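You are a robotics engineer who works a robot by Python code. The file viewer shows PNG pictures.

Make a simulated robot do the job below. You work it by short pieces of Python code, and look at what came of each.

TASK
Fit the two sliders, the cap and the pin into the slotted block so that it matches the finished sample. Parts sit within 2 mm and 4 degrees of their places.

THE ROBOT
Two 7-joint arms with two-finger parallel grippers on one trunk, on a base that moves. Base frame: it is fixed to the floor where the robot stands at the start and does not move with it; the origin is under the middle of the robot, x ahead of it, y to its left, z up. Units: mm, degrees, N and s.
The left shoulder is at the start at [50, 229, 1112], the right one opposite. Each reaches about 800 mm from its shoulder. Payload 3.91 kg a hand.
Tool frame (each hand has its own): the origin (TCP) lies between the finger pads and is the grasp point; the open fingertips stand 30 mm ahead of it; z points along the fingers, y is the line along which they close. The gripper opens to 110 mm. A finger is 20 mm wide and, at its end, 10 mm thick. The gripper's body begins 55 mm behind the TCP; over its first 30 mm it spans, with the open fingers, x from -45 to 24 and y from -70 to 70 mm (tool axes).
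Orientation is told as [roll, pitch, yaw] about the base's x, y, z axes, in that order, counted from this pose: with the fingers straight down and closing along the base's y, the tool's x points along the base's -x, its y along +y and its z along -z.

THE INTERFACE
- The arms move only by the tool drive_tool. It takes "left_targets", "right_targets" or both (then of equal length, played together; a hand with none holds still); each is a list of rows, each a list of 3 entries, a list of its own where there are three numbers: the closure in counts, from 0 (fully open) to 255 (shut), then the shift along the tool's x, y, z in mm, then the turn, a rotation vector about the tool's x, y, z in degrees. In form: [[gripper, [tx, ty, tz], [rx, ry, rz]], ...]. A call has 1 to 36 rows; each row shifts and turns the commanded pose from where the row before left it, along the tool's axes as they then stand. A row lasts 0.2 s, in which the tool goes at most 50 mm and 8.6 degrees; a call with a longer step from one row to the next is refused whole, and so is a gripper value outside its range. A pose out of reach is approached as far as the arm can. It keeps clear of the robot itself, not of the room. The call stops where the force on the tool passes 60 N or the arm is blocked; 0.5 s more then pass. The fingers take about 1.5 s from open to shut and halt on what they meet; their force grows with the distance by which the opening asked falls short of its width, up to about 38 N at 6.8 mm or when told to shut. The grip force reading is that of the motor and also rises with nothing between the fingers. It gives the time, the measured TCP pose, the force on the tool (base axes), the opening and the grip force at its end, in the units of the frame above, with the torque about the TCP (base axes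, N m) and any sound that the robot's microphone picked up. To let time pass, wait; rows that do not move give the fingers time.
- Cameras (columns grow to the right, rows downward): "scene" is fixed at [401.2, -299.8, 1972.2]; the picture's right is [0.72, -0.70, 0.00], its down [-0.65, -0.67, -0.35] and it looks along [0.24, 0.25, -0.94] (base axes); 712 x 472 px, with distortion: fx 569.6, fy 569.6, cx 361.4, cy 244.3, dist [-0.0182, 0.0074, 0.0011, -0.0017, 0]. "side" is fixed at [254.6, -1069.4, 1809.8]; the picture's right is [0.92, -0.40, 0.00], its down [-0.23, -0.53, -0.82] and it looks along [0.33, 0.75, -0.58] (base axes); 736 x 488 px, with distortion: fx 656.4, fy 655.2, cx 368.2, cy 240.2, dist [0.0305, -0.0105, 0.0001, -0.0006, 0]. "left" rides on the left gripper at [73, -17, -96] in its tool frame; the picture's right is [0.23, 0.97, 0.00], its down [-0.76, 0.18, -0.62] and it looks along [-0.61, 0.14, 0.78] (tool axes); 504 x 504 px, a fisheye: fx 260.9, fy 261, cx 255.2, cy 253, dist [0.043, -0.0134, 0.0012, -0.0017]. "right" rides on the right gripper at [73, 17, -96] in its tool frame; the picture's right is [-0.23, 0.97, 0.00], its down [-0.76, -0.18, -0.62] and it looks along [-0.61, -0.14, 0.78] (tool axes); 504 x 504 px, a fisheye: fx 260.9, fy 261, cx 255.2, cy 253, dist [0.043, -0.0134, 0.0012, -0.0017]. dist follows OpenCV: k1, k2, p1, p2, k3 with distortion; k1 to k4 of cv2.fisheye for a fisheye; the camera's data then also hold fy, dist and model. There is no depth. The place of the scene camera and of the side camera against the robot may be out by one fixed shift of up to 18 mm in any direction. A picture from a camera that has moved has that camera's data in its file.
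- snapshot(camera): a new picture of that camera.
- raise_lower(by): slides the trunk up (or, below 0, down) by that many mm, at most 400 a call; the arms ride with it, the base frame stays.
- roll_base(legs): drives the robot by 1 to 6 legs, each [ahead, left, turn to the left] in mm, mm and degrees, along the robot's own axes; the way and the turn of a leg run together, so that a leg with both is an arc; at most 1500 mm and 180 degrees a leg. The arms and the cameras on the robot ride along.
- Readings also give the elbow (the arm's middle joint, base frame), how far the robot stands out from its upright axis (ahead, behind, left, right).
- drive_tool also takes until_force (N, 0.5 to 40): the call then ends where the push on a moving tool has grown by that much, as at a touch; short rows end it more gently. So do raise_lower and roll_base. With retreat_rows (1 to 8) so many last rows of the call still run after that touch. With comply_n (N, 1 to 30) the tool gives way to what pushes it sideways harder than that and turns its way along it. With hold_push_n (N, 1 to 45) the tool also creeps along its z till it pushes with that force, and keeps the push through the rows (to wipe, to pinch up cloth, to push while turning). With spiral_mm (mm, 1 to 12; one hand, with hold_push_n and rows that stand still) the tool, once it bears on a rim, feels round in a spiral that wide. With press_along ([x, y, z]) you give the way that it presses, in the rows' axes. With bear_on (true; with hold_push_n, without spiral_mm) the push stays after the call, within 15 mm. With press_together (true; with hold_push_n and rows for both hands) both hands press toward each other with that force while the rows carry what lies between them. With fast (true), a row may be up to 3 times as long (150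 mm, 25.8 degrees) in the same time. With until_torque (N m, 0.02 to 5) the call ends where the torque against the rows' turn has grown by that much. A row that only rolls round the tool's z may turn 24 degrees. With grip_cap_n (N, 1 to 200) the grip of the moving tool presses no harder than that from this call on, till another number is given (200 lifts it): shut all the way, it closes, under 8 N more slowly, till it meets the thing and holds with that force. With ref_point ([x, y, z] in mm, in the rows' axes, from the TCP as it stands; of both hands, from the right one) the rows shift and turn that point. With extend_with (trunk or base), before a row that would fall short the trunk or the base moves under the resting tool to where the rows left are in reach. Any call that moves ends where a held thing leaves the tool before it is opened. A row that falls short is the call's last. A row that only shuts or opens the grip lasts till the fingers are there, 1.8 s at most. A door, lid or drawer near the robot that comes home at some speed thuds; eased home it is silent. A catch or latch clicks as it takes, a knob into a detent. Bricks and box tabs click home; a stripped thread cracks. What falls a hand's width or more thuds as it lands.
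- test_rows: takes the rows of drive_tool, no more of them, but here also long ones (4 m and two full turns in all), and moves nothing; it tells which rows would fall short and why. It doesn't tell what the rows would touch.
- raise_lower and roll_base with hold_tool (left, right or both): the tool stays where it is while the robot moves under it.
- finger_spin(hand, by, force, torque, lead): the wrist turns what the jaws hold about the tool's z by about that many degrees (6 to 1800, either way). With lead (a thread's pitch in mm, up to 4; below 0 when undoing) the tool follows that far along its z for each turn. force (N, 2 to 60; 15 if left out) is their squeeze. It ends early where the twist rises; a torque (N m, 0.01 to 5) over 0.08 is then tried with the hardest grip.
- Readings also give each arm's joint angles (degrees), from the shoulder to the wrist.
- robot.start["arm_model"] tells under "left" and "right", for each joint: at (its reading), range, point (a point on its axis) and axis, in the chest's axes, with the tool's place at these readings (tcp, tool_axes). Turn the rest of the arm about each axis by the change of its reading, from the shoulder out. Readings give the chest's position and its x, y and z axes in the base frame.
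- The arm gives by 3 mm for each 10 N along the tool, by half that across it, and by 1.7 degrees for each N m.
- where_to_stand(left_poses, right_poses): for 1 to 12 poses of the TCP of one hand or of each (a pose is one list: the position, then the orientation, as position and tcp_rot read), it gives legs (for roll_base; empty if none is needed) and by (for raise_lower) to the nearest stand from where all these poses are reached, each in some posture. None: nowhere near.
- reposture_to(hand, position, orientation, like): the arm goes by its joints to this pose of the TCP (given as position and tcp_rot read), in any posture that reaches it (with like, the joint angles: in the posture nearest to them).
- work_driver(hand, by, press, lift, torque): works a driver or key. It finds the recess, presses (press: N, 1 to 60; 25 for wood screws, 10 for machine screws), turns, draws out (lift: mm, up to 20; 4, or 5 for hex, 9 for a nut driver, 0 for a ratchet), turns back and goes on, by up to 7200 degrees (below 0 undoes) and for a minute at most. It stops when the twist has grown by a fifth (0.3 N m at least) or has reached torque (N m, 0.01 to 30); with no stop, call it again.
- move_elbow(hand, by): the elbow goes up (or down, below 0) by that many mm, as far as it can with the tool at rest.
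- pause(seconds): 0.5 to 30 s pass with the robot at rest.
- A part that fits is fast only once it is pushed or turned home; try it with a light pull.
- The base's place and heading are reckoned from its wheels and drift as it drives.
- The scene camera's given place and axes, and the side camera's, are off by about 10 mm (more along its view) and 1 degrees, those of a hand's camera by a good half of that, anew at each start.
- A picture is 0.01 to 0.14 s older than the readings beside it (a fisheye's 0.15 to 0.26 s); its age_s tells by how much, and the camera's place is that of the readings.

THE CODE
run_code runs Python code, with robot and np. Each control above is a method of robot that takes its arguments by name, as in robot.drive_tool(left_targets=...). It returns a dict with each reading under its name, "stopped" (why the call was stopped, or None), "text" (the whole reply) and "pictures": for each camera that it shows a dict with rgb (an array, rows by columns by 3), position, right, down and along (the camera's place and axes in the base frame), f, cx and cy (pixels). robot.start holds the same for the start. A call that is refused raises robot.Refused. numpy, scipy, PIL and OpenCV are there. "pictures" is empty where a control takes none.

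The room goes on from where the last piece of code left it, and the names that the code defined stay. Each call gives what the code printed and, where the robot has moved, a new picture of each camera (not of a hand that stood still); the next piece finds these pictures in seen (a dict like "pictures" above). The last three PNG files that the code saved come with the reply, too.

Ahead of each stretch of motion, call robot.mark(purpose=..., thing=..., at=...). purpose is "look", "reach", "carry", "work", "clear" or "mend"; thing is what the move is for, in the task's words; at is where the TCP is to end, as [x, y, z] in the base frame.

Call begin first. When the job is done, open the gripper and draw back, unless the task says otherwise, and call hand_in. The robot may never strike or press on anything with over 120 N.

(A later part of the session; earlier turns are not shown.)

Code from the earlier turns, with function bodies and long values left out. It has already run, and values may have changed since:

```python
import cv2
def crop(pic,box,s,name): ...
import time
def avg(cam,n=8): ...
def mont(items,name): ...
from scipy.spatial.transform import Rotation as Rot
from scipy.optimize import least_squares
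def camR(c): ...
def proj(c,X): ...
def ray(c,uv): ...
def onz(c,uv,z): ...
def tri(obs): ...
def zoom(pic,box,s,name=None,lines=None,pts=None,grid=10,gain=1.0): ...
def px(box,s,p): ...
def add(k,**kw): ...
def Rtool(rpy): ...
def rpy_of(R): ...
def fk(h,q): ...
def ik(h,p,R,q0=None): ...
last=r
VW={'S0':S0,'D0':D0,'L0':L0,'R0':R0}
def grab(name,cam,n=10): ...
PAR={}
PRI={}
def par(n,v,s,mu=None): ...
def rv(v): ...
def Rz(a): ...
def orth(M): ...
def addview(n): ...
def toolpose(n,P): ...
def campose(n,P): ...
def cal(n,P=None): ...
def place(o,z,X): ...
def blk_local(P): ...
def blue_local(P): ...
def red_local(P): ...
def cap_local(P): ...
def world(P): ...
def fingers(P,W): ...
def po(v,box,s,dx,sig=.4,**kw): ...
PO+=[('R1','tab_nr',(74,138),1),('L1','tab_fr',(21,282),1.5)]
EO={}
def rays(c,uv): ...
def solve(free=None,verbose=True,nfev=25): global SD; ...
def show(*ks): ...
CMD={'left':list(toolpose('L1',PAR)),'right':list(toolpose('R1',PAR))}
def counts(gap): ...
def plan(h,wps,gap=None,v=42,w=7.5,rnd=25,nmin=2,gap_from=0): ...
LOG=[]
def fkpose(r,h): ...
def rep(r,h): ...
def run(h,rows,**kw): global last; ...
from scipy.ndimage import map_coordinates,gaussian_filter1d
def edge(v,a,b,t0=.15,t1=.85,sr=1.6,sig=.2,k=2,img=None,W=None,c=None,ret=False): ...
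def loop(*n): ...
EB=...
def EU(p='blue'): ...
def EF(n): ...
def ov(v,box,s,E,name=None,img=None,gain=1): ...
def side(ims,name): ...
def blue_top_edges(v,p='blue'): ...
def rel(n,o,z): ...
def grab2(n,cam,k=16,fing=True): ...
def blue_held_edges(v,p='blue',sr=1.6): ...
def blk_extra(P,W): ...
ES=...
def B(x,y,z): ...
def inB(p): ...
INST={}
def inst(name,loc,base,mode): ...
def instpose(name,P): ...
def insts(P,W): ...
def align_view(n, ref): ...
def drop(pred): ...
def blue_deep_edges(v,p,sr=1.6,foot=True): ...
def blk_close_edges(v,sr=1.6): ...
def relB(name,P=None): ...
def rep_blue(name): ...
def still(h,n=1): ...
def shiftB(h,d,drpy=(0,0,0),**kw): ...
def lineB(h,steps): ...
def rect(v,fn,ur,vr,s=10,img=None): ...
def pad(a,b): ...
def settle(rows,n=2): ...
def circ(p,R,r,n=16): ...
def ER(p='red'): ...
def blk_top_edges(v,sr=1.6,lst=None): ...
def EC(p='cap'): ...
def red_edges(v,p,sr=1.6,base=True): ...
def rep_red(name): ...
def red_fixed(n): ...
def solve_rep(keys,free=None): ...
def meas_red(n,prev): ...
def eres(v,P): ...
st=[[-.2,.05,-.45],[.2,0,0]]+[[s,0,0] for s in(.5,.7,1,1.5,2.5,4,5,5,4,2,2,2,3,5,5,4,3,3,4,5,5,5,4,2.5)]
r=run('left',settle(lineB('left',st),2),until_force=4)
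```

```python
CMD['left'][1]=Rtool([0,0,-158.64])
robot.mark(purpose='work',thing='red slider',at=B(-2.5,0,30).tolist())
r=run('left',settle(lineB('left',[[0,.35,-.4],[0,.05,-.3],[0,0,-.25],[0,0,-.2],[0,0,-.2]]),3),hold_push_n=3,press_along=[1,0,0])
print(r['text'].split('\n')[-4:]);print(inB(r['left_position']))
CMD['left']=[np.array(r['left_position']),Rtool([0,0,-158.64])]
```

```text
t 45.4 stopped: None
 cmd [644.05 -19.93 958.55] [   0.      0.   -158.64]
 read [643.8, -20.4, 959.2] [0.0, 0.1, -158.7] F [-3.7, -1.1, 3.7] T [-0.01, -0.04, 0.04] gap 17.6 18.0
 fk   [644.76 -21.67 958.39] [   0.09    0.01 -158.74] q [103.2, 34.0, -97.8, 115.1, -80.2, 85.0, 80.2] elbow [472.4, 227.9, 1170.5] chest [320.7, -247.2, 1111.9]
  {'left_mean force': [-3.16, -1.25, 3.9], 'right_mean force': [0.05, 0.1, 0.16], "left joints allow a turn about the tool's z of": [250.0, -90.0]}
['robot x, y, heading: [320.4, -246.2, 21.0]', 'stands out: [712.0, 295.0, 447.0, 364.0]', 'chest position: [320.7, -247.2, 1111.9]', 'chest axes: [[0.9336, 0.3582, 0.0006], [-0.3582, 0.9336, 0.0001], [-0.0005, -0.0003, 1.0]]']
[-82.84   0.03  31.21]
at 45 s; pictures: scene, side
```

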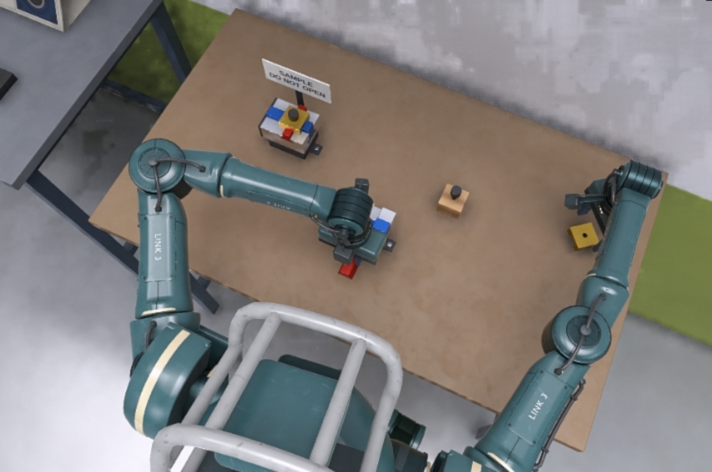

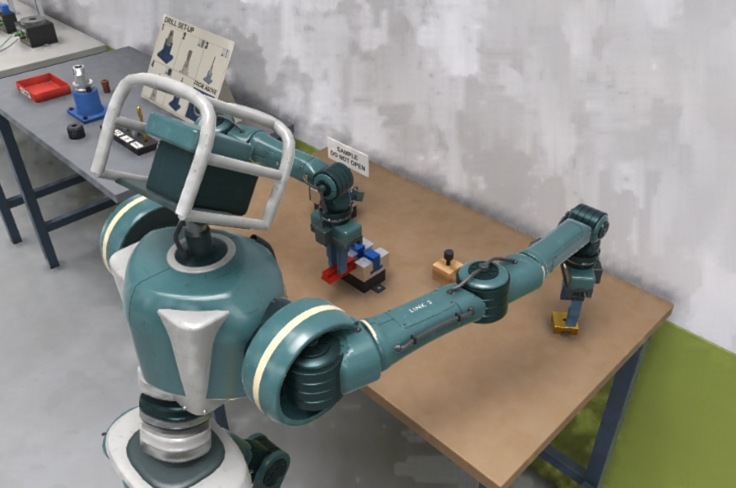

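```python
meas_red('19','red18');PRI['red19']=(PRI['red19'][0],np.array([1,.3,1,.5,2,.5]));solve_rep(['L19'],['v_L19','red19']);rep_red('red19');show('red19')
for v in('L17','L18','L19'):p,R=toolpose(v,PAR);print(inB(p),rpy_of(R))
side([zoom(VW['L13'],(220,130,300,180),10,gain=1.5),zoom(VW['L14'],(220,110,300,180),10,gain=1.5)],'a.png')
side([zoom(VW['L15'],(225,130,295,175),8,gain=1.3),zoom(VW['L18'],(225,130,295,175),8,gain=1.3),zoom(VW['L19'],(225,130,295,175),8,gain=1.3)],'b.png')
side([zoom(VW['L0'],(120,272,175,302),14,gain=1.3),ov('L0',(120,272,175,302),14,EB+ES)],'c.png')
for l,c in LOG[-6:]:print(l['left_contact_force'],l.get('left_mean force'),l['left_ft_torque'])
```

```text
D19 edges rms 0.25 []
L19 edges rms 0.15 []
S19 edges rms 0.07 []
nose sole [-39.68  -0.49 -11.24] mid [-79.2   -0.39 -11.65] tail sole [-118.73   -0.3   -12.05] angles [-0.16 -0.58 -0.14]
red19 [-2.35 -0.18 41.94 -0.11 -0.47 -0.18] +- [0.11 0.13 0.18 0.21 0.18 0.14]
L19 edges rms 0.15 []
nose sole [-39.72  -0.5  -11.32] mid [-79.24  -0.39 -11.7 ] tail sole [-118.76   -0.29  -12.08] angles [-0.16 -0.55 -0.15]
red19 [-2.34 -0.17 42.   -0.11 -0.44 -0.2 ] +- [0.12 0.2  0.26 0.33 0.26 0.18]
[-82.03  -0.11  30.49] [   0.02   -0.02 -158.66]
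[-81.68  -0.46  30.85] [   0.03   -0.03 -158.6 ]
[-81.98  -0.44  30.28] [   0.05    0.11 -158.69]
[-0.3, 0.4, -1.0] [0.69, -0.01, -0.92] [-0.01, 0.02, -0.04]
[-0.3, 0.6, -0.6] [-0.2, 0.25, -1.18] [-0.01, 0.0, 0.0]
[-0.2, -0.3, -1.4] [-0.06, -0.29, -1.06] [0.0, -0.01, -0.02]
[-0.6, -0.2, 0.5] None [0.01, -0.01, -0.02]
[-0.4, -0.2, 0.6] None [0.03, -0.01, 0.01]
[-3.7, -1.1, 3.7] [-3.16, -1.25, 3.9] [-0.01, -0.04, 0.04]
at 45 s; pictures: a.png, b.png, c.png
```

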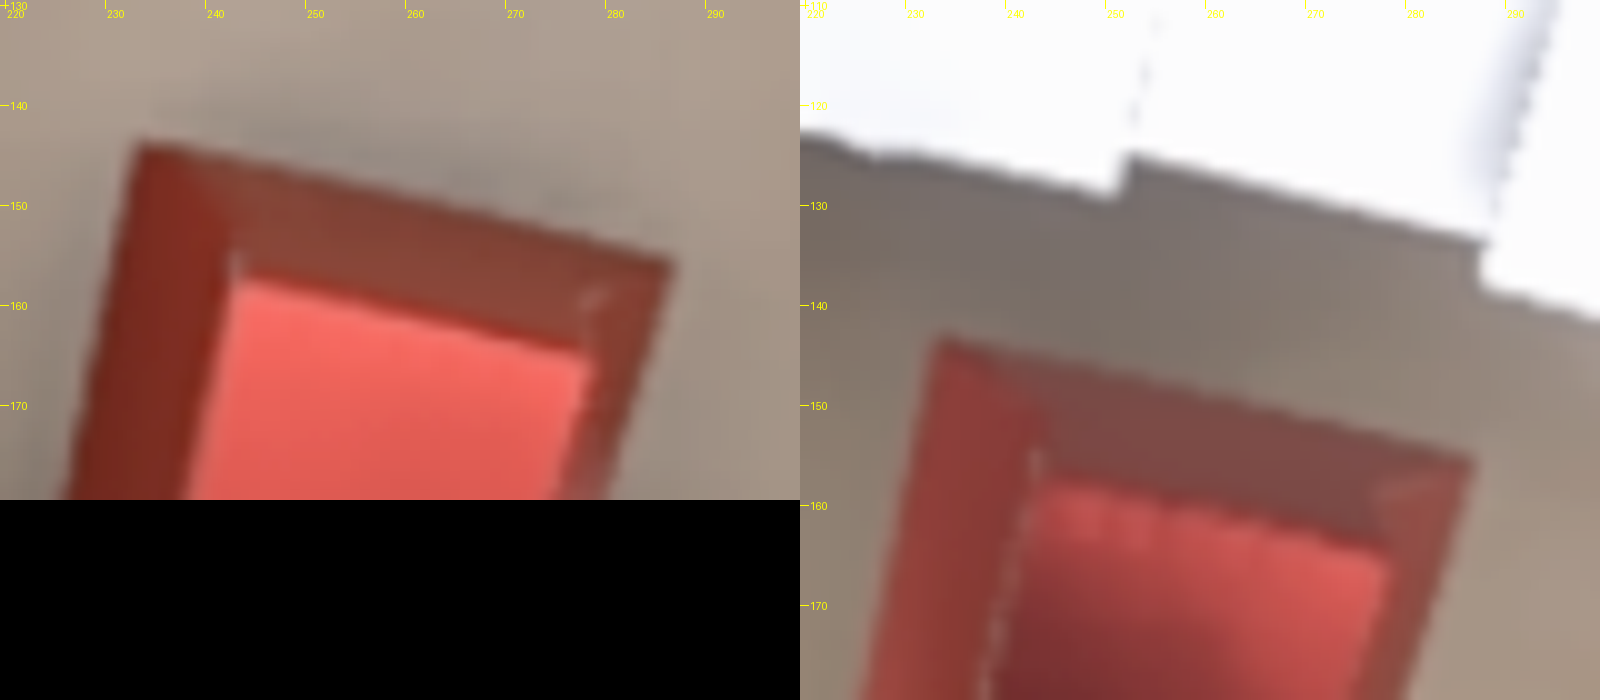

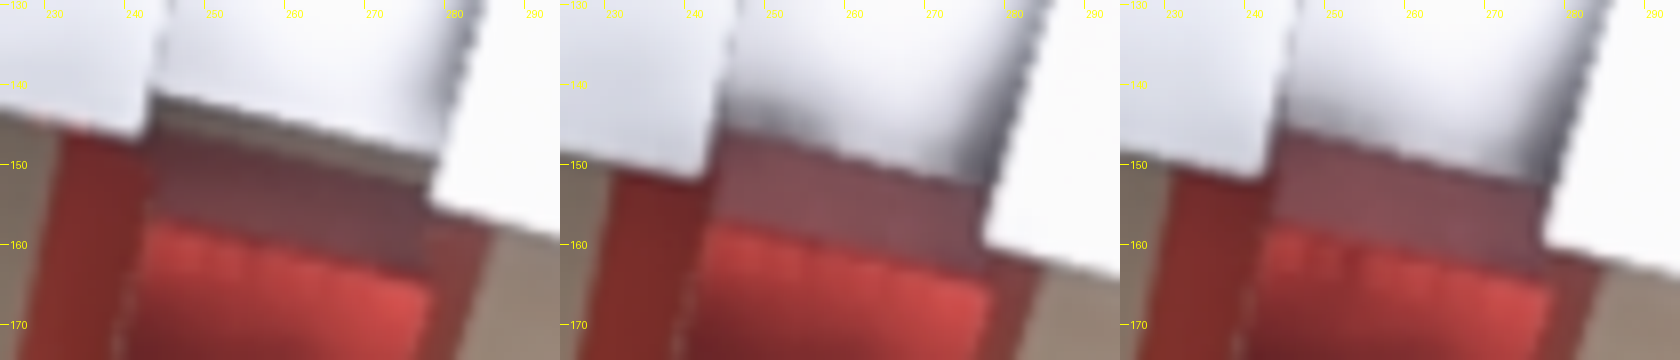

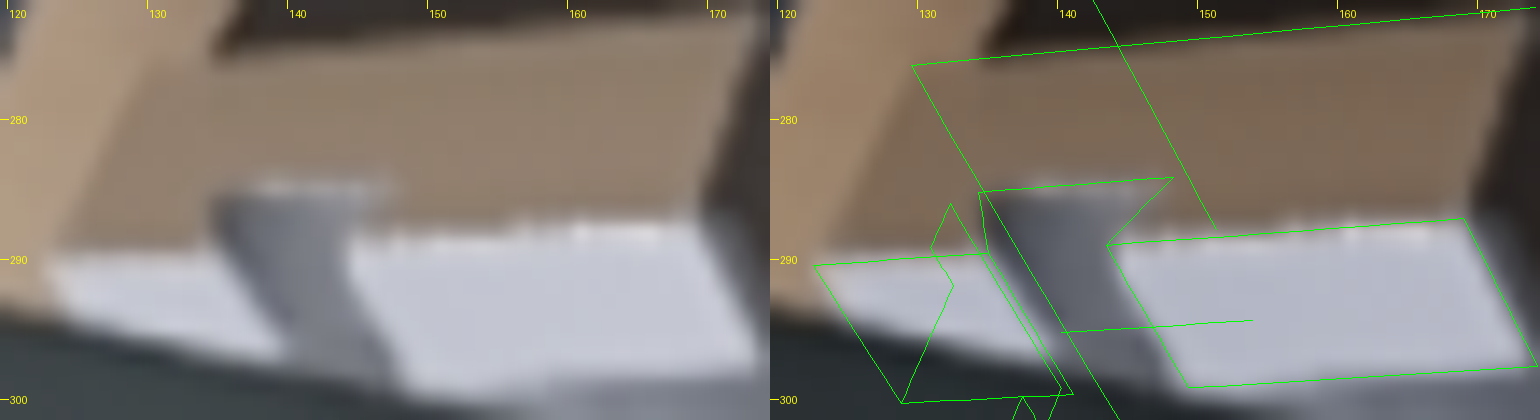

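```python
robot.mark(purpose='work',thing='red slider',at=B(-2.5,0,31).tolist())
r=run('left',settle(lineB('left',[[0,.2,.6],[0,.2,.5],[0,0,.3],[0,0,.3],[0,0,.2]]),3),hold_push_n=3,press_along=[1,0,0])
print(inB(r['left_position']))
CMD['left']=[np.array(r['left_position']),Rtool([0,0,-158.64])]
meas_red('20','red18')
ov('L20',(120,20,400,290),4,ER('red20')+EB,'a.png')
```

```text
t 47.5 stopped: None
 cmd [643.65 -20.03 961.1 ] [   0.      0.   -158.64]
 read [646.0, -19.5, 959.0] [0.0, 0.0, -158.7] F [0.3, -0.8, -1.4] T [-0.06, -0.02, -0.04] gap 17.6 18.7
 fk   [646.34 -20.15 959.01] [   0.06   -0.07 -158.77] q [103.2, 34.1, -97.7, 114.8, -80.1, 85.2, 79.8] elbow [472.4, 227.9, 1170.5] chest [321.3, -247.1, 1111.9]
  {'left_mean force': [-1.22, -1.29, 0.12], 'right_mean force': [0.21, 0.35, 0.06], "left joints allow a turn about the tool's z of": [250.0, -90.0]}
[-80.46   0.07  31.01]
D20 edges rms 0.28 []
L20 edges rms 0.10 []
S20 edges rms 0.29 []
nose sole [-38.81   0.25 -10.26] mid [-78.32   0.31 -10.9 ] tail sole [-117.84    0.37  -11.54] angles [-0.1  -0.92 -0.08]
red20 [-2.07 -0.16 41.77 -0.08 -0.93 -0.14] +- [0.1  0.13 0.18 0.21 0.18 0.14]
at 48 s; pictures: scene, side, a.png
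```

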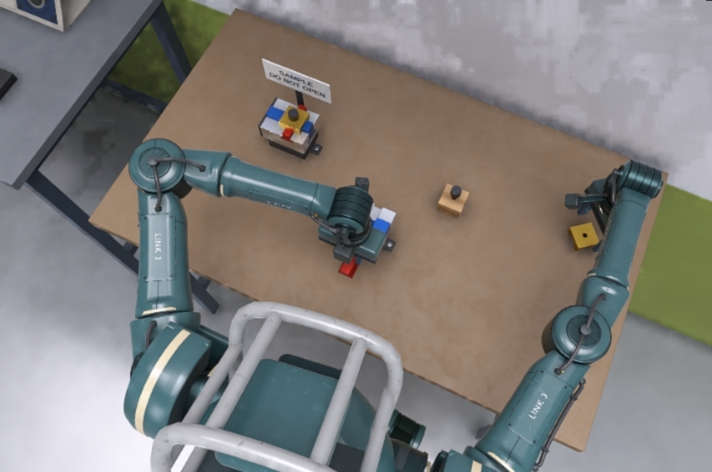

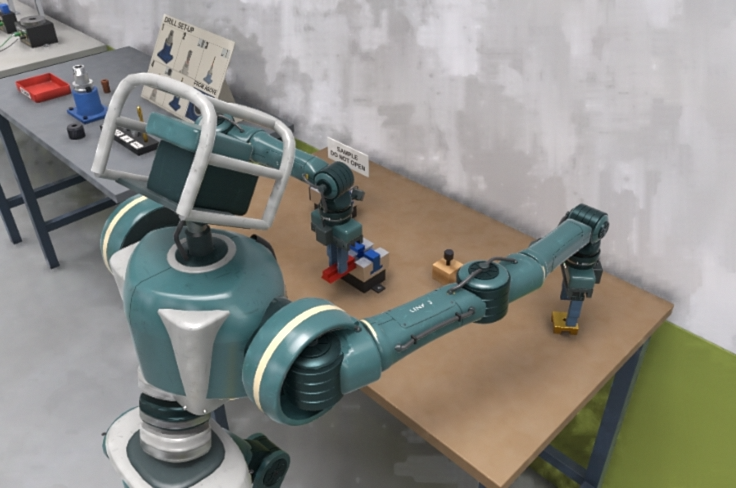

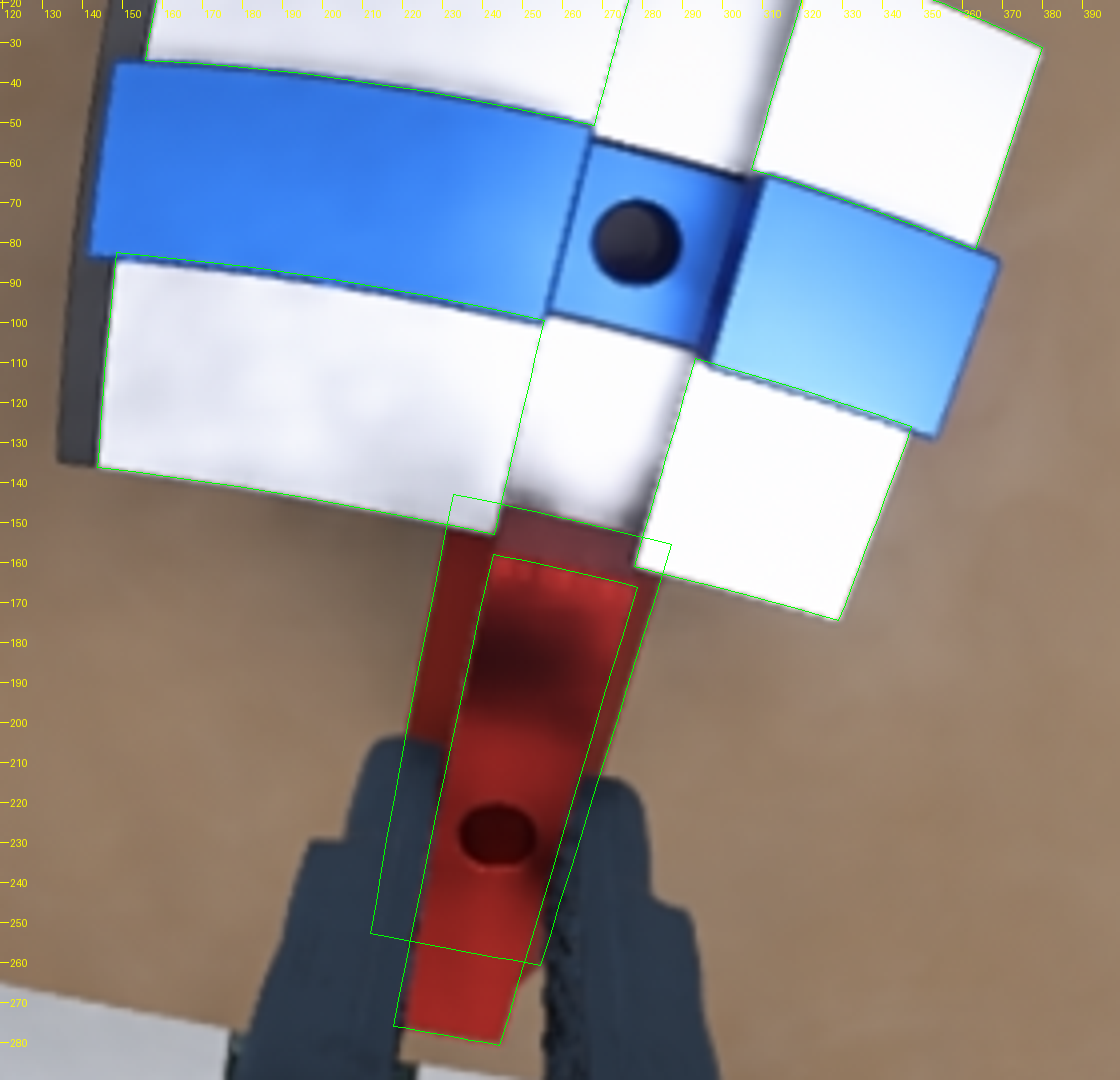

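```python
PRI['red20']=(PRI['red20'][0],np.array([1,.3,1,.5,2,.5]));solve(['v_L20','red20'],False);rep_red('red20')
p,R=relB('red20');pit=Rot.from_matrix(R).as_euler('xyz',degrees=True)[1];dp=float(np.clip(-pit,0,1.3))*.85
ax=CMD['left'][1].T@Rz(PAR['blk'][2])@[0,1,0]   # nose-down turn about the block's y
sh=np.radians(dp)*np.array([41.8,0,41.6])
rows=lineB('left',[sh/3+[1.2,-.07,0]]*3)
for q in rows:q[2]=(ax*dp/3).tolist()
st=[[s,0,0] for s in(3,4,5,5,4,2,2,2,3,5,5,4,3,3,4,5,5,5,3,1.5)];print(dp,np.sum(st,0)+3.6)
Rn=CMD['left'][1]@rv(ax*dp);rows+=[[255,(Rn.T@Rz(PAR['blk'][2])@s).tolist(),[0,0,0]] for s in st]
robot.mark(purpose='work',thing='red slider',at=B(-2.5,0,31).tolist())
r=run('left',settle(rows,2),until_force=6);CMD['left'][1]=Rn
print(inB(r['left_position']))
```

```text
nose sole [-38.57   0.28  -9.77] mid [-78.09   0.34 -10.67] tail sole [-117.6     0.4   -11.57] angles [-0.01 -1.3  -0.09]
1.105 [77.1  3.6  3.6]
t 50.7 stopped: stopped in row 13 (left hand): the force on the tool changed by as much as was asked; the commanded pose now lies on the row's line, as far along as the tool got
 cmd [675.   -7.6 960. ] [  -0.    -1.3 -158.7]
 read [675.0, -7.6, 960.0] [0.0, -1.3, -158.7] F [-0.9, -1.1, 0.8] T [-0.01, 0.03, 0.02] gap 17.6 18.5
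 fk   [674.55  -8.66 959.41] [  -0.05   -1.27 -158.64] q [102.1, 32.3, -97.5, 107.1, -79.3, 86.5, 74.1] elbow [483.9, 219.0, 1166.0] chest [321.1, -247.0, 1111.9]
  {"left joints allow a turn about the tool's z of": [240.0, -100.0], 'stopped in row 13 (left hand)': "the force on the tool changed by as much as was asked; the commanded pose now lies on the row's line, as far along as the tool got"}
[-49.12   0.64  32.01]
at 51 s; pictures: scene, left, side
```

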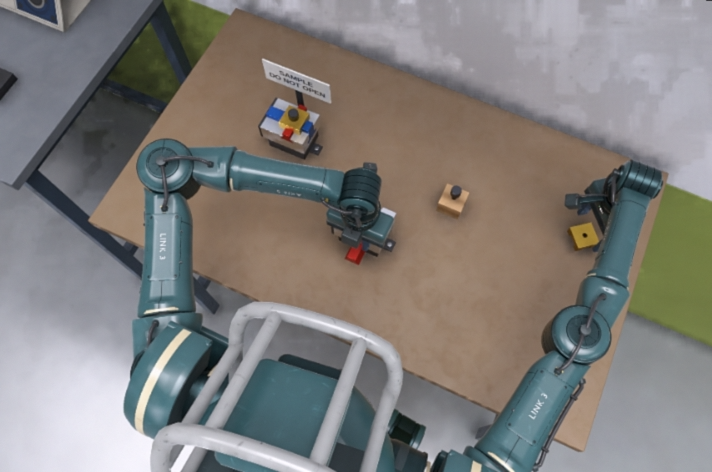

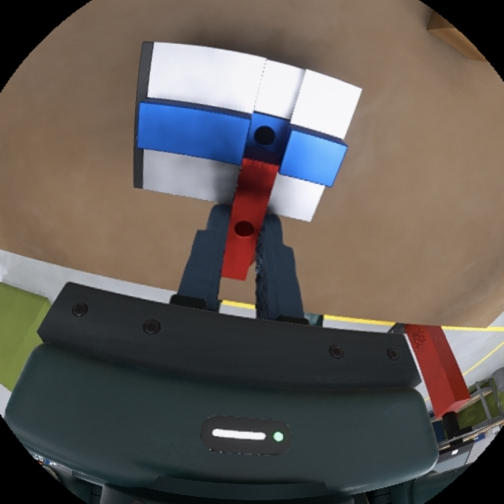

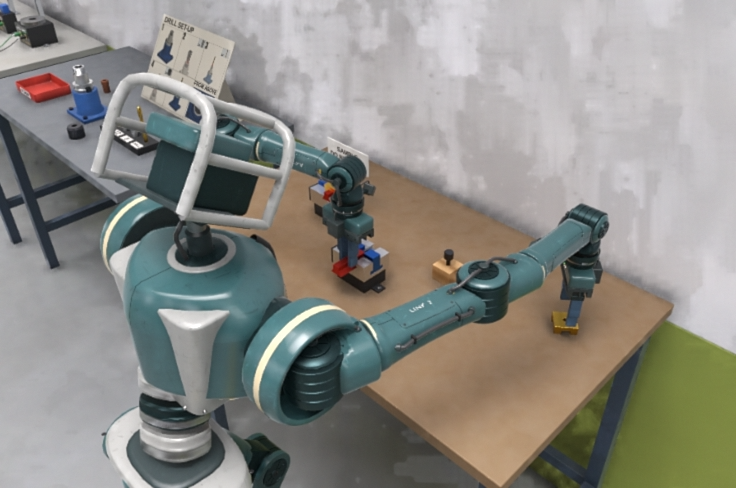

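```python
LE3=[('near_stop','near_g1',.05,.5,3),('near_open','near_g2',.08,.5,2),('near_open','ni_open',.1,.8,2),('near_stop','ni_stop',.1,.75,2),('fi_open','far_open',.2,.85,2),('fi_stop','far_stop',.2,.85,2),('far_stop','far_g1',.05,.9,3),('far_g2','far_open',.1,.9,2)]
def meas_in(n,x0,h='left'):
    v='L'+n;grab2(v,h,24);p='red'+n
    blk_top_edges(v,4,LE3);solve(['v_'+v],False);blk_top_edges(v,1.6,LE3);solve(['v_'+v],False)
    q,R=toolpose(v,PAR);print('tcp',inB(q),rpy_of(R))
    par(p,[inB(q)[0]+x0,0,-11.8,0,0,0],[3,.5,.3,.3,.3,.5]);inst(p,red_local,'red','blk');return v,p
v,p=meas_in('21',2)
edge(v,p+'_tnr',p+'_tfr',sr=3);edge(v,p+'_tfl',p+'_tnl',sr=3);solve([p],False);rep_red(p)
side([ov(v,(120,30,370,290),4,ER(p)+EB+EF(v)),zoom(VW[v],(200,100,310,240),7,gain=1.3)],'a.png')
```

```text
tcp [-49.05   0.24  31.69] [   0.04   -1.15 -158.66]
nose sole [ -8.06   0.05 -11.76] mid [-47.58  -0.   -11.18] tail sole [-87.1   -0.05 -10.6 ] angles [0.01 0.84 0.07]
at 51 s; pictures: a.png
```

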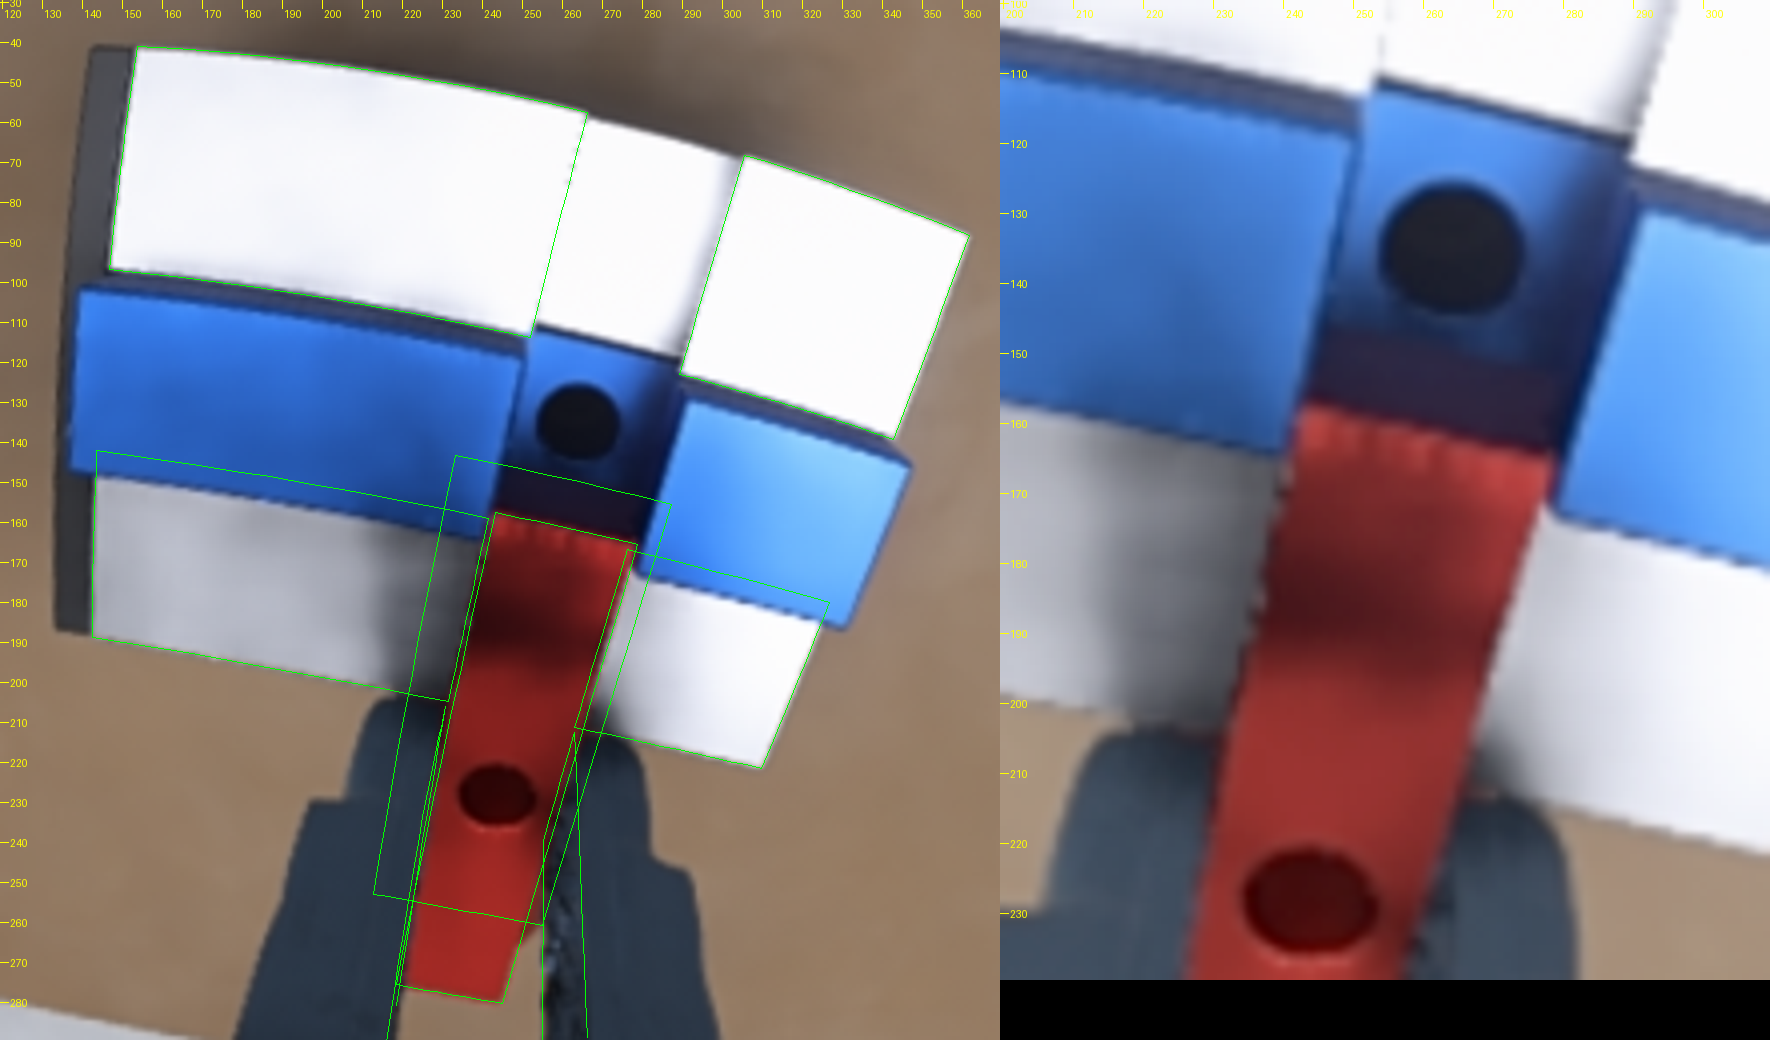

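```python
robot.mark(purpose='reach',thing='tail of the red slider',at=B(-102,0,26).tolist())
go=counts(36);z3=[[0,0,0],[0,0,0]]
p0=CMD['left'][0];Rb_=Rz(PAR['blk'][2]);o=rpy_of(CMD['left'][1])+[0,-.8,0]
back=plan('left',[(p0+Rb_@[-30,0,0],o),(p0+Rb_@[-52,-.2,-6],o)],gap=36,v=16,rnd=15)
rows=[[go,*z3]]+back+[[go,*z3],[counts(7),*z3]]
r=run('left',rows)
print(inB(r['left_position']))
if not r['stopped'] and r['left_finger_gap']<10:
    robot.mark(purpose='work',thing='red slider',at=B(-49,0,26).tolist())
    Rk=CMD['left'][1]
    r=run('left',lineB('left',[[s,0,0] for s in(3,4,5,5,4,3,4,5,5,5,4,2.5,1.5,1.5,1.5,1.5,1)]),until_force=5);CMD['left'][1]=Rk
    print(inB(r['left_position']))
v,p=meas_in('22',49)
side([ov(v,(120,30,370,290),4,ER(p)+EB),zoom(VW[v],(200,40,330,250),5,gain=1.3)],'a.png')
```

```text
t 53.9 stopped: None
 cmd [626.61 -26.65 954.  ] [  -0.     -1.9  -158.64]
 read [626.7, -26.4, 953.9] [-0.1, -2.1, -158.6] F [-0.3, -0.5, 0.2] T [0.02, -0.06, -0.03] gap 6.1 0.1
 fk   [627.63 -27.44 953.62] [  -0.07   -2.08 -158.67] q [102.1, 34.6, -97.1, 117.7, -79.2, 85.6, 82.3] elbow [473.5, 228.5, 1164.5] chest [321.2, -247.0, 1111.9]
  {'left_mean force': [-0.05, -0.11, -0.19], 'right_mean force': [-0.15, -0.09, 0.17], "left joints allow a turn about the tool's z of": [250.0, -90.0]}
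[-100.95    0.64   25.91]
t 57.8 stopped: stopped in row 17 (left hand): the force on the tool changed by as much as was asked; the commanded pose now lies on the row's line, as far along as the tool got
 cmd [676.1  -7.9 954.8] [  -0.1   -2.4 -158.7]
 read [676.1, -7.9, 954.8] [-0.1, -2.4, -158.7] F [-1.0, -0.5, -0.3] T [-0.05, -0.02, -0.01] gap 6.1 0.3
 fk   [676.54  -8.46 953.94] [  -0.15   -2.36 -158.75] q [100.7, 31.9, -97.0, 105.9, -79.4, 87.1, 73.3] elbow [483.2, 219.6, 1158.5] chest [321.2, -247.0, 1111.9]
  {"left joints allow a turn about the tool's z of": [240.0, -100.0], 'stopped in row 17 (left hand)': "the force on the tool changed by as much as was asked; the commanded pose now lies on the row's line, as far along as the tool got"}
[-48.2   -0.04  26.81]
tcp [-47.59  -0.02  25.4 ] [  -0.11   -2.4  -158.74]
at 58 s; pictures: scene, left, side, a.png
```

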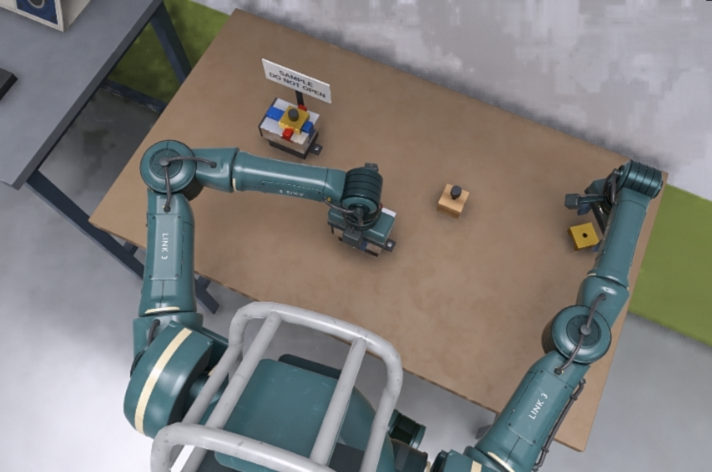

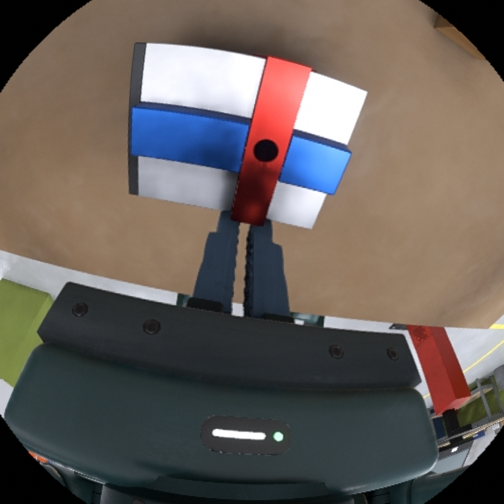

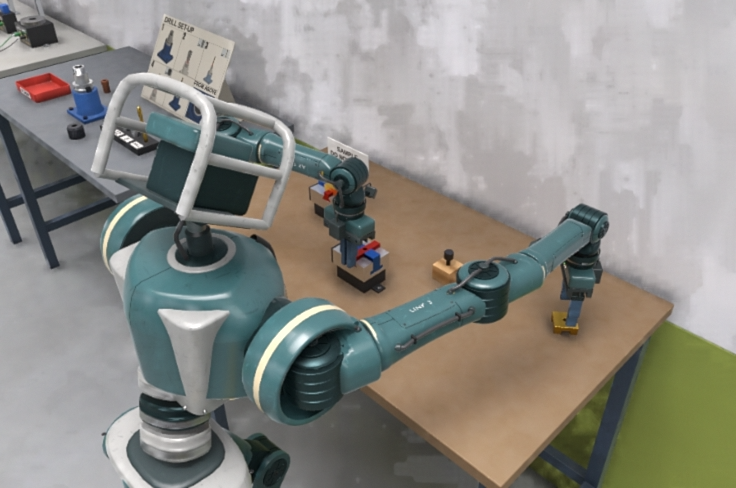

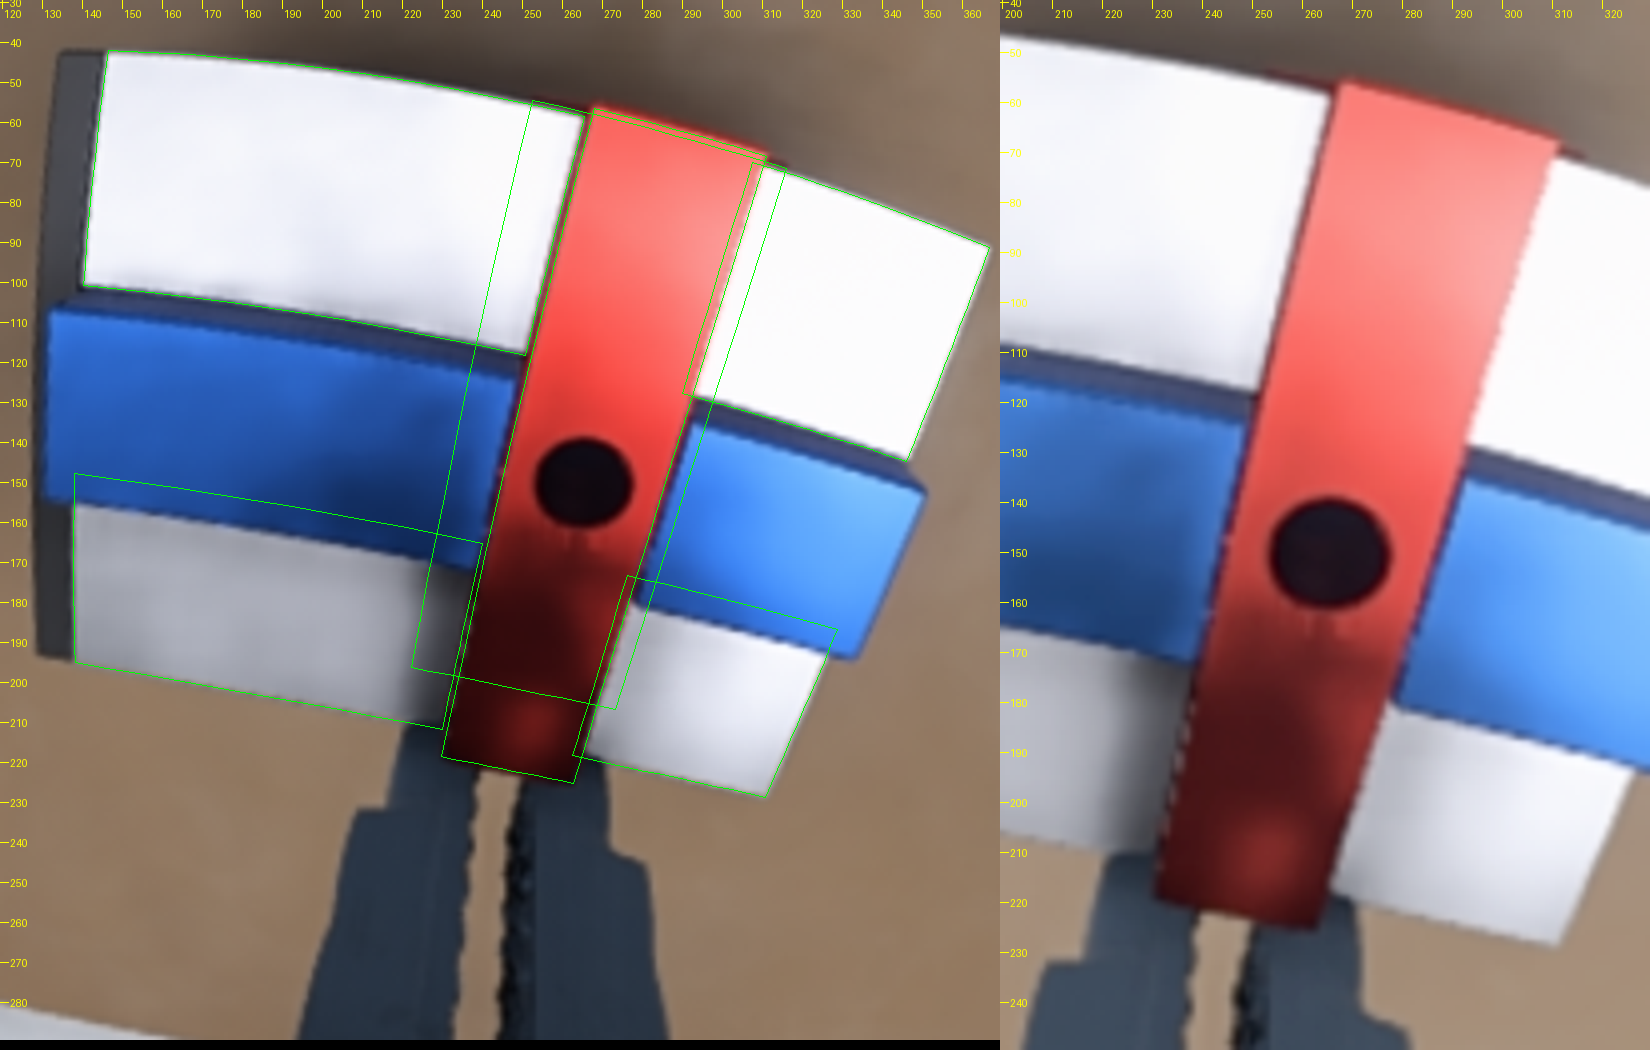

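```python
def red_in_edges(v,p,sr=1.6):
    edge(v,p+'_tnr',p+'_tfr',sr=sr);edge(v,p+'_tnr',p+'_tnl',.03,.3);edge(v,p+'_tfr',p+'_tfl',.03,.3,sr=1)
red_in_edges(v,p);edge(v,p+'_tfl',p+'_tnl',.35,.55,k=1)
def hole_center(v,uv,r,sign=1):
    im=VW[v]['rgb'].astype(float);c=np.array(uv,float)
    for it in range(2):
        pts=[]
        for a in np.linspace(0,2*np.pi,48,endpoint=False):
            s=np.arange(r*.55,r*1.35,.1);Q=c+s[:,None]*[np.cos(a),np.sin(a)]
            pr=np.stack([map_coordinates(im[...,ch],[Q[:,1],Q[:,0]],order=1) for ch in range(3)],1)
            g=np.linalg.norm(gaussian_filter1d(pr,5,axis=0,order=1),axis=1);pts.append(Q[np.argmax(g)])
        pts=np.array(pts);el=cv2.fitEllipse(pts.astype(np.float32));c=np.array(el[0])
    return c,pts
def circle_on(v,pts,z):
    c=cal(v);X=np.array([onz(c,q,z) for q in pts])[:,:2]
    s=least_squares(lambda x:np.hypot(*(X-x[:2]).T)-x[2],[*X.mean(0),5],loss='soft_l1',f_scale=.1);return np.r_[s.x[:2],z],s.x[2]
c,pts=hole_center(v,(265.5,150.3),12);PO.append((v,p+'_hole',c,.2))
drop(lambda v_,k:k.startswith('red21'));del INST['red21'],PAR['red21']
t=time.time();solve_rep([v]);print(time.time()-t);rep_red(p);show('redd','blkd','blued','blueH','tz','fing','m_left')
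for n in('17','18','19','20'):rep_red('red'+n)
X,r_=circle_on(v,pts,B(0,0,9.6)[2]);print('red hole',inB(X),r_)
for vv,uv in(('L21',(263.8,135)),('L20',(278.8,80.3)),('L15',(278.5,72.5)),('R12',(233.2,137.5))):
    c,pts=hole_center(vv,uv,11);X,r_=circle_on(vv,pts,B(0,0,-12.5)[2]);print('blue hole',inB(X),r_)
for vv,uv in(('R9',(218.5,49.7)),('R8',(213,20.3))):
    c,pts=hole_center(vv,uv,11);X,r_=circle_on(vv,pts,B(0,0,-32)[2]);print('block hole',inB(X),r_)
```

```text
L22 pts rms 0.10 []
L22 edges rms 0.18 []
13.6450355052948
nose sole [ 40.93   0.03 -11.77] mid [  1.34   0.02 -11.42] tail sole [-38.24   0.01 -11.07] angles [0.03 0.51 0.01]
redd [39.58  8.75 15.38 21.6 ] +- [0.08 0.03 0.03 0.17]
blkd [40.1  38.15 62.15 12.08  9.27 79.43 31.91 12.1 ] +- [0.06 0.07 0.1  0.05 0.03 0.28 0.49 0.19]
blued [61.42 37.57 11.4  19.49  9.58 41.4   9.04 19.22] +- [0.19 0.11 0.03 0.05 0.05 0.23 0.27 0.93]
blueH [ -0.13   0.2  -31.56   0.04  -0.04  89.81] +- [0.15 0.14 0.26 0.18 0.18 0.16]
tz [848.79] +- [0.36]
fing [ 9.7 29.7  0.6] +- [0.09 0.29 0.08]
m_left [ 7.78  5.6  -4.8  -0.15  0.25  0.22] +- [0.27 0.26 0.34 0.12 0.17 0.06]
nose sole [-39.91  -0.1  -11.07] mid [-79.49  -0.07 -11.32] tail sole [-119.07   -0.05  -11.56] angles [-0.18 -0.35 -0.03]
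nose sole [-39.51  -0.37 -10.62] mid [-79.09  -0.41 -10.9 ] tail sole [-118.67   -0.45  -11.18] angles [-0.14 -0.4   0.05]
nose sole [-39.61  -0.48 -11.29] mid [-79.19  -0.39 -11.7 ] tail sole [-118.77   -0.29  -12.11] angles [-0.16 -0.6  -0.14]
nose sole [-38.46   0.29  -9.74] mid [-78.03   0.35 -10.67] tail sole [-117.6    0.4  -11.6] angles [-0.01 -1.35 -0.08]
red hole [ 1.33 -0.07  9.6 ] 5.4332039818783535
blue hole [ -0.     0.09 -12.5 ] 5.5950068779165045
blue hole [ -0.28   0.1  -12.5 ] 5.760227201429464
blue hole [ -0.34   0.09 -12.5 ] 5.775143041140773
blue hole [ -0.19   0.12 -12.5 ] 5.670243778602647
block hole [ -0.05  -0.23 -32.  ] 5.251956685883164
block hole [ -0.09  -0.23 -32.  ] 5.2314760729739085
at 58 s; pictures: none, as the robot has not moved
```

```python
robot.mark(purpose='mend',thing='red slider',at=B(-29,0,34).tolist())
p0=CMD['left'][0];o=[0,0,-158.72];go=counts(30)
rows=plan('left',[(p0+Rb_@[-3.5,0,2],o),(p0+Rb_@[-3.5,0,8.6],o)],gap=30,v=5,rnd=3)
p1,R1_=CMD['left']
for g,t,w in rows:p1=p1+R1_@np.array(t);R1_=R1_@rv(w)
rows+=[[go,(R1_.T@Rb_@[s,0,0]).tolist(),[0,0,0]] for s in(3,8,8,4)]+[[go,*z3],[255,*z3]]
r=run('left',rows,grip_cap_n=12)
LE3b=[('near_stop','near_g1',.05,.4,3),('near_open','near_g2',.08,.3,1)]+LE3[2:];LE3=LE3b
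def red_now(n,x0):
    v,p=meas_in(n,x0);del INST[p],PAR[p]
    uv=proj(cal(v),B(.7,0,9.7))[0];c,pts=hole_center(v,uv,10.5);X,r_=circle_on(v,pts,B(0,0,9.7)[2]);print('red hole',inB(X),r_);return inB(X)
hx=red_now('23',29)
```

```text
t 64.6 stopped: None
 cmd [694.27  -0.83 963.4 ] [   0.      0.   -158.72]
 read [675.8, -6.9, 954.4] [-0.3, -3.7, -158.9] F [-42.6, -11.8, -14.2] T [-0.54, 1.07, 0.16] gap 9.0 16.7
 fk   [677.28  -6.37 954.03] [  -0.25   -3.68 -158.94] q [100.2, 31.2, -96.9, 103.8, -78.3, 87.9, 71.7] elbow [488.0, 216.6, 1157.3] chest [317.8, -246.1, 1111.7]
  {'left_mean force': [-42.57, -12.69, -13.29], 'right_mean force': [-0.04, -0.04, 0.06], "left joints allow a turn about the tool's z of": [240.0, -100.0]}
tcp [-46.95   0.2   25.82] [  -0.42   -3.74 -158.91]
red hole [ 1.84 -0.18  9.7 ] 5.385696496782123
at 68 s; pictures: scene, side
```

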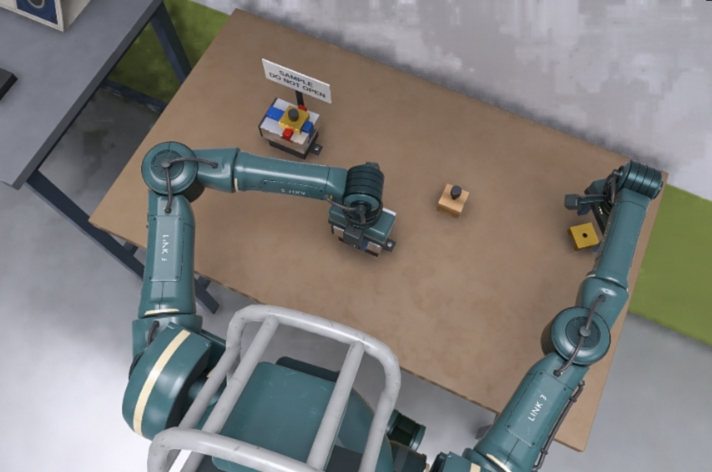

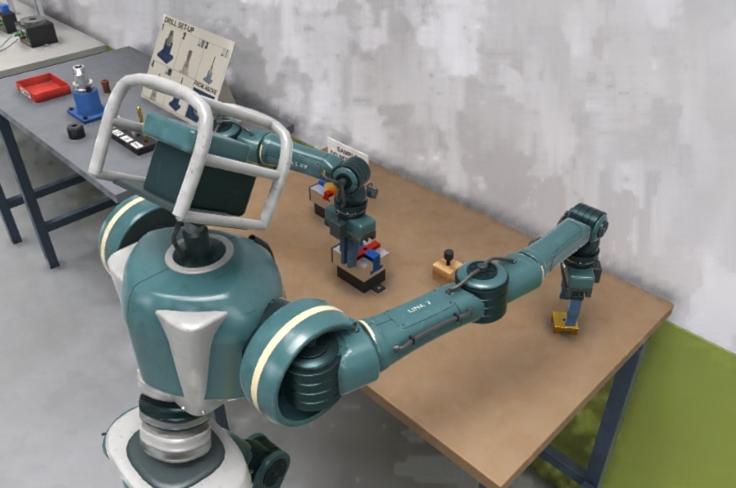

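```python
robot.mark(purpose='mend',thing='red slider',at=B(-56,0,26).tolist())
r=run('left',settle(lineB('left',[[-6.5,0,-2.87]]*3+[[-4,0,0]]*2),2))
print(inB(r['left_position']))
side([zoom(VW['L22'],(200,170,300,290),7,gain=1.5),zoom(VW['L23'],(200,170,300,290),7,gain=1.5)],'a.png')
```

```text
t 69.2 stopped: None
 cmd [668.65 -10.81 954.79] [   0.      0.   -158.72]
 read [669.6, -10.0, 953.5] [0.0, -0.1, -158.8] F [0.0, -1.0, 0.7] T [0.01, -0.03, 0.02] gap 0.1 6.0
 fk   [669.23 -10.19 953.74] [   0.03   -0.1  -158.6 ] q [100.9, 32.8, -96.7, 109.2, -81.5, 86.3, 76.0] elbow [480.0, 225.0, 1158.1] chest [320.2, -245.8, 1111.2]
  {'left_mean force': [-0.12, 0.41, -0.44], 'right_mean force': [0.3, 0.07, -0.1], "left joints allow a turn about the tool's z of": [240.0, -100.0]}
[-54.63   0.25  25.28]
at 69 s; pictures: scene, left, side, a.png
```

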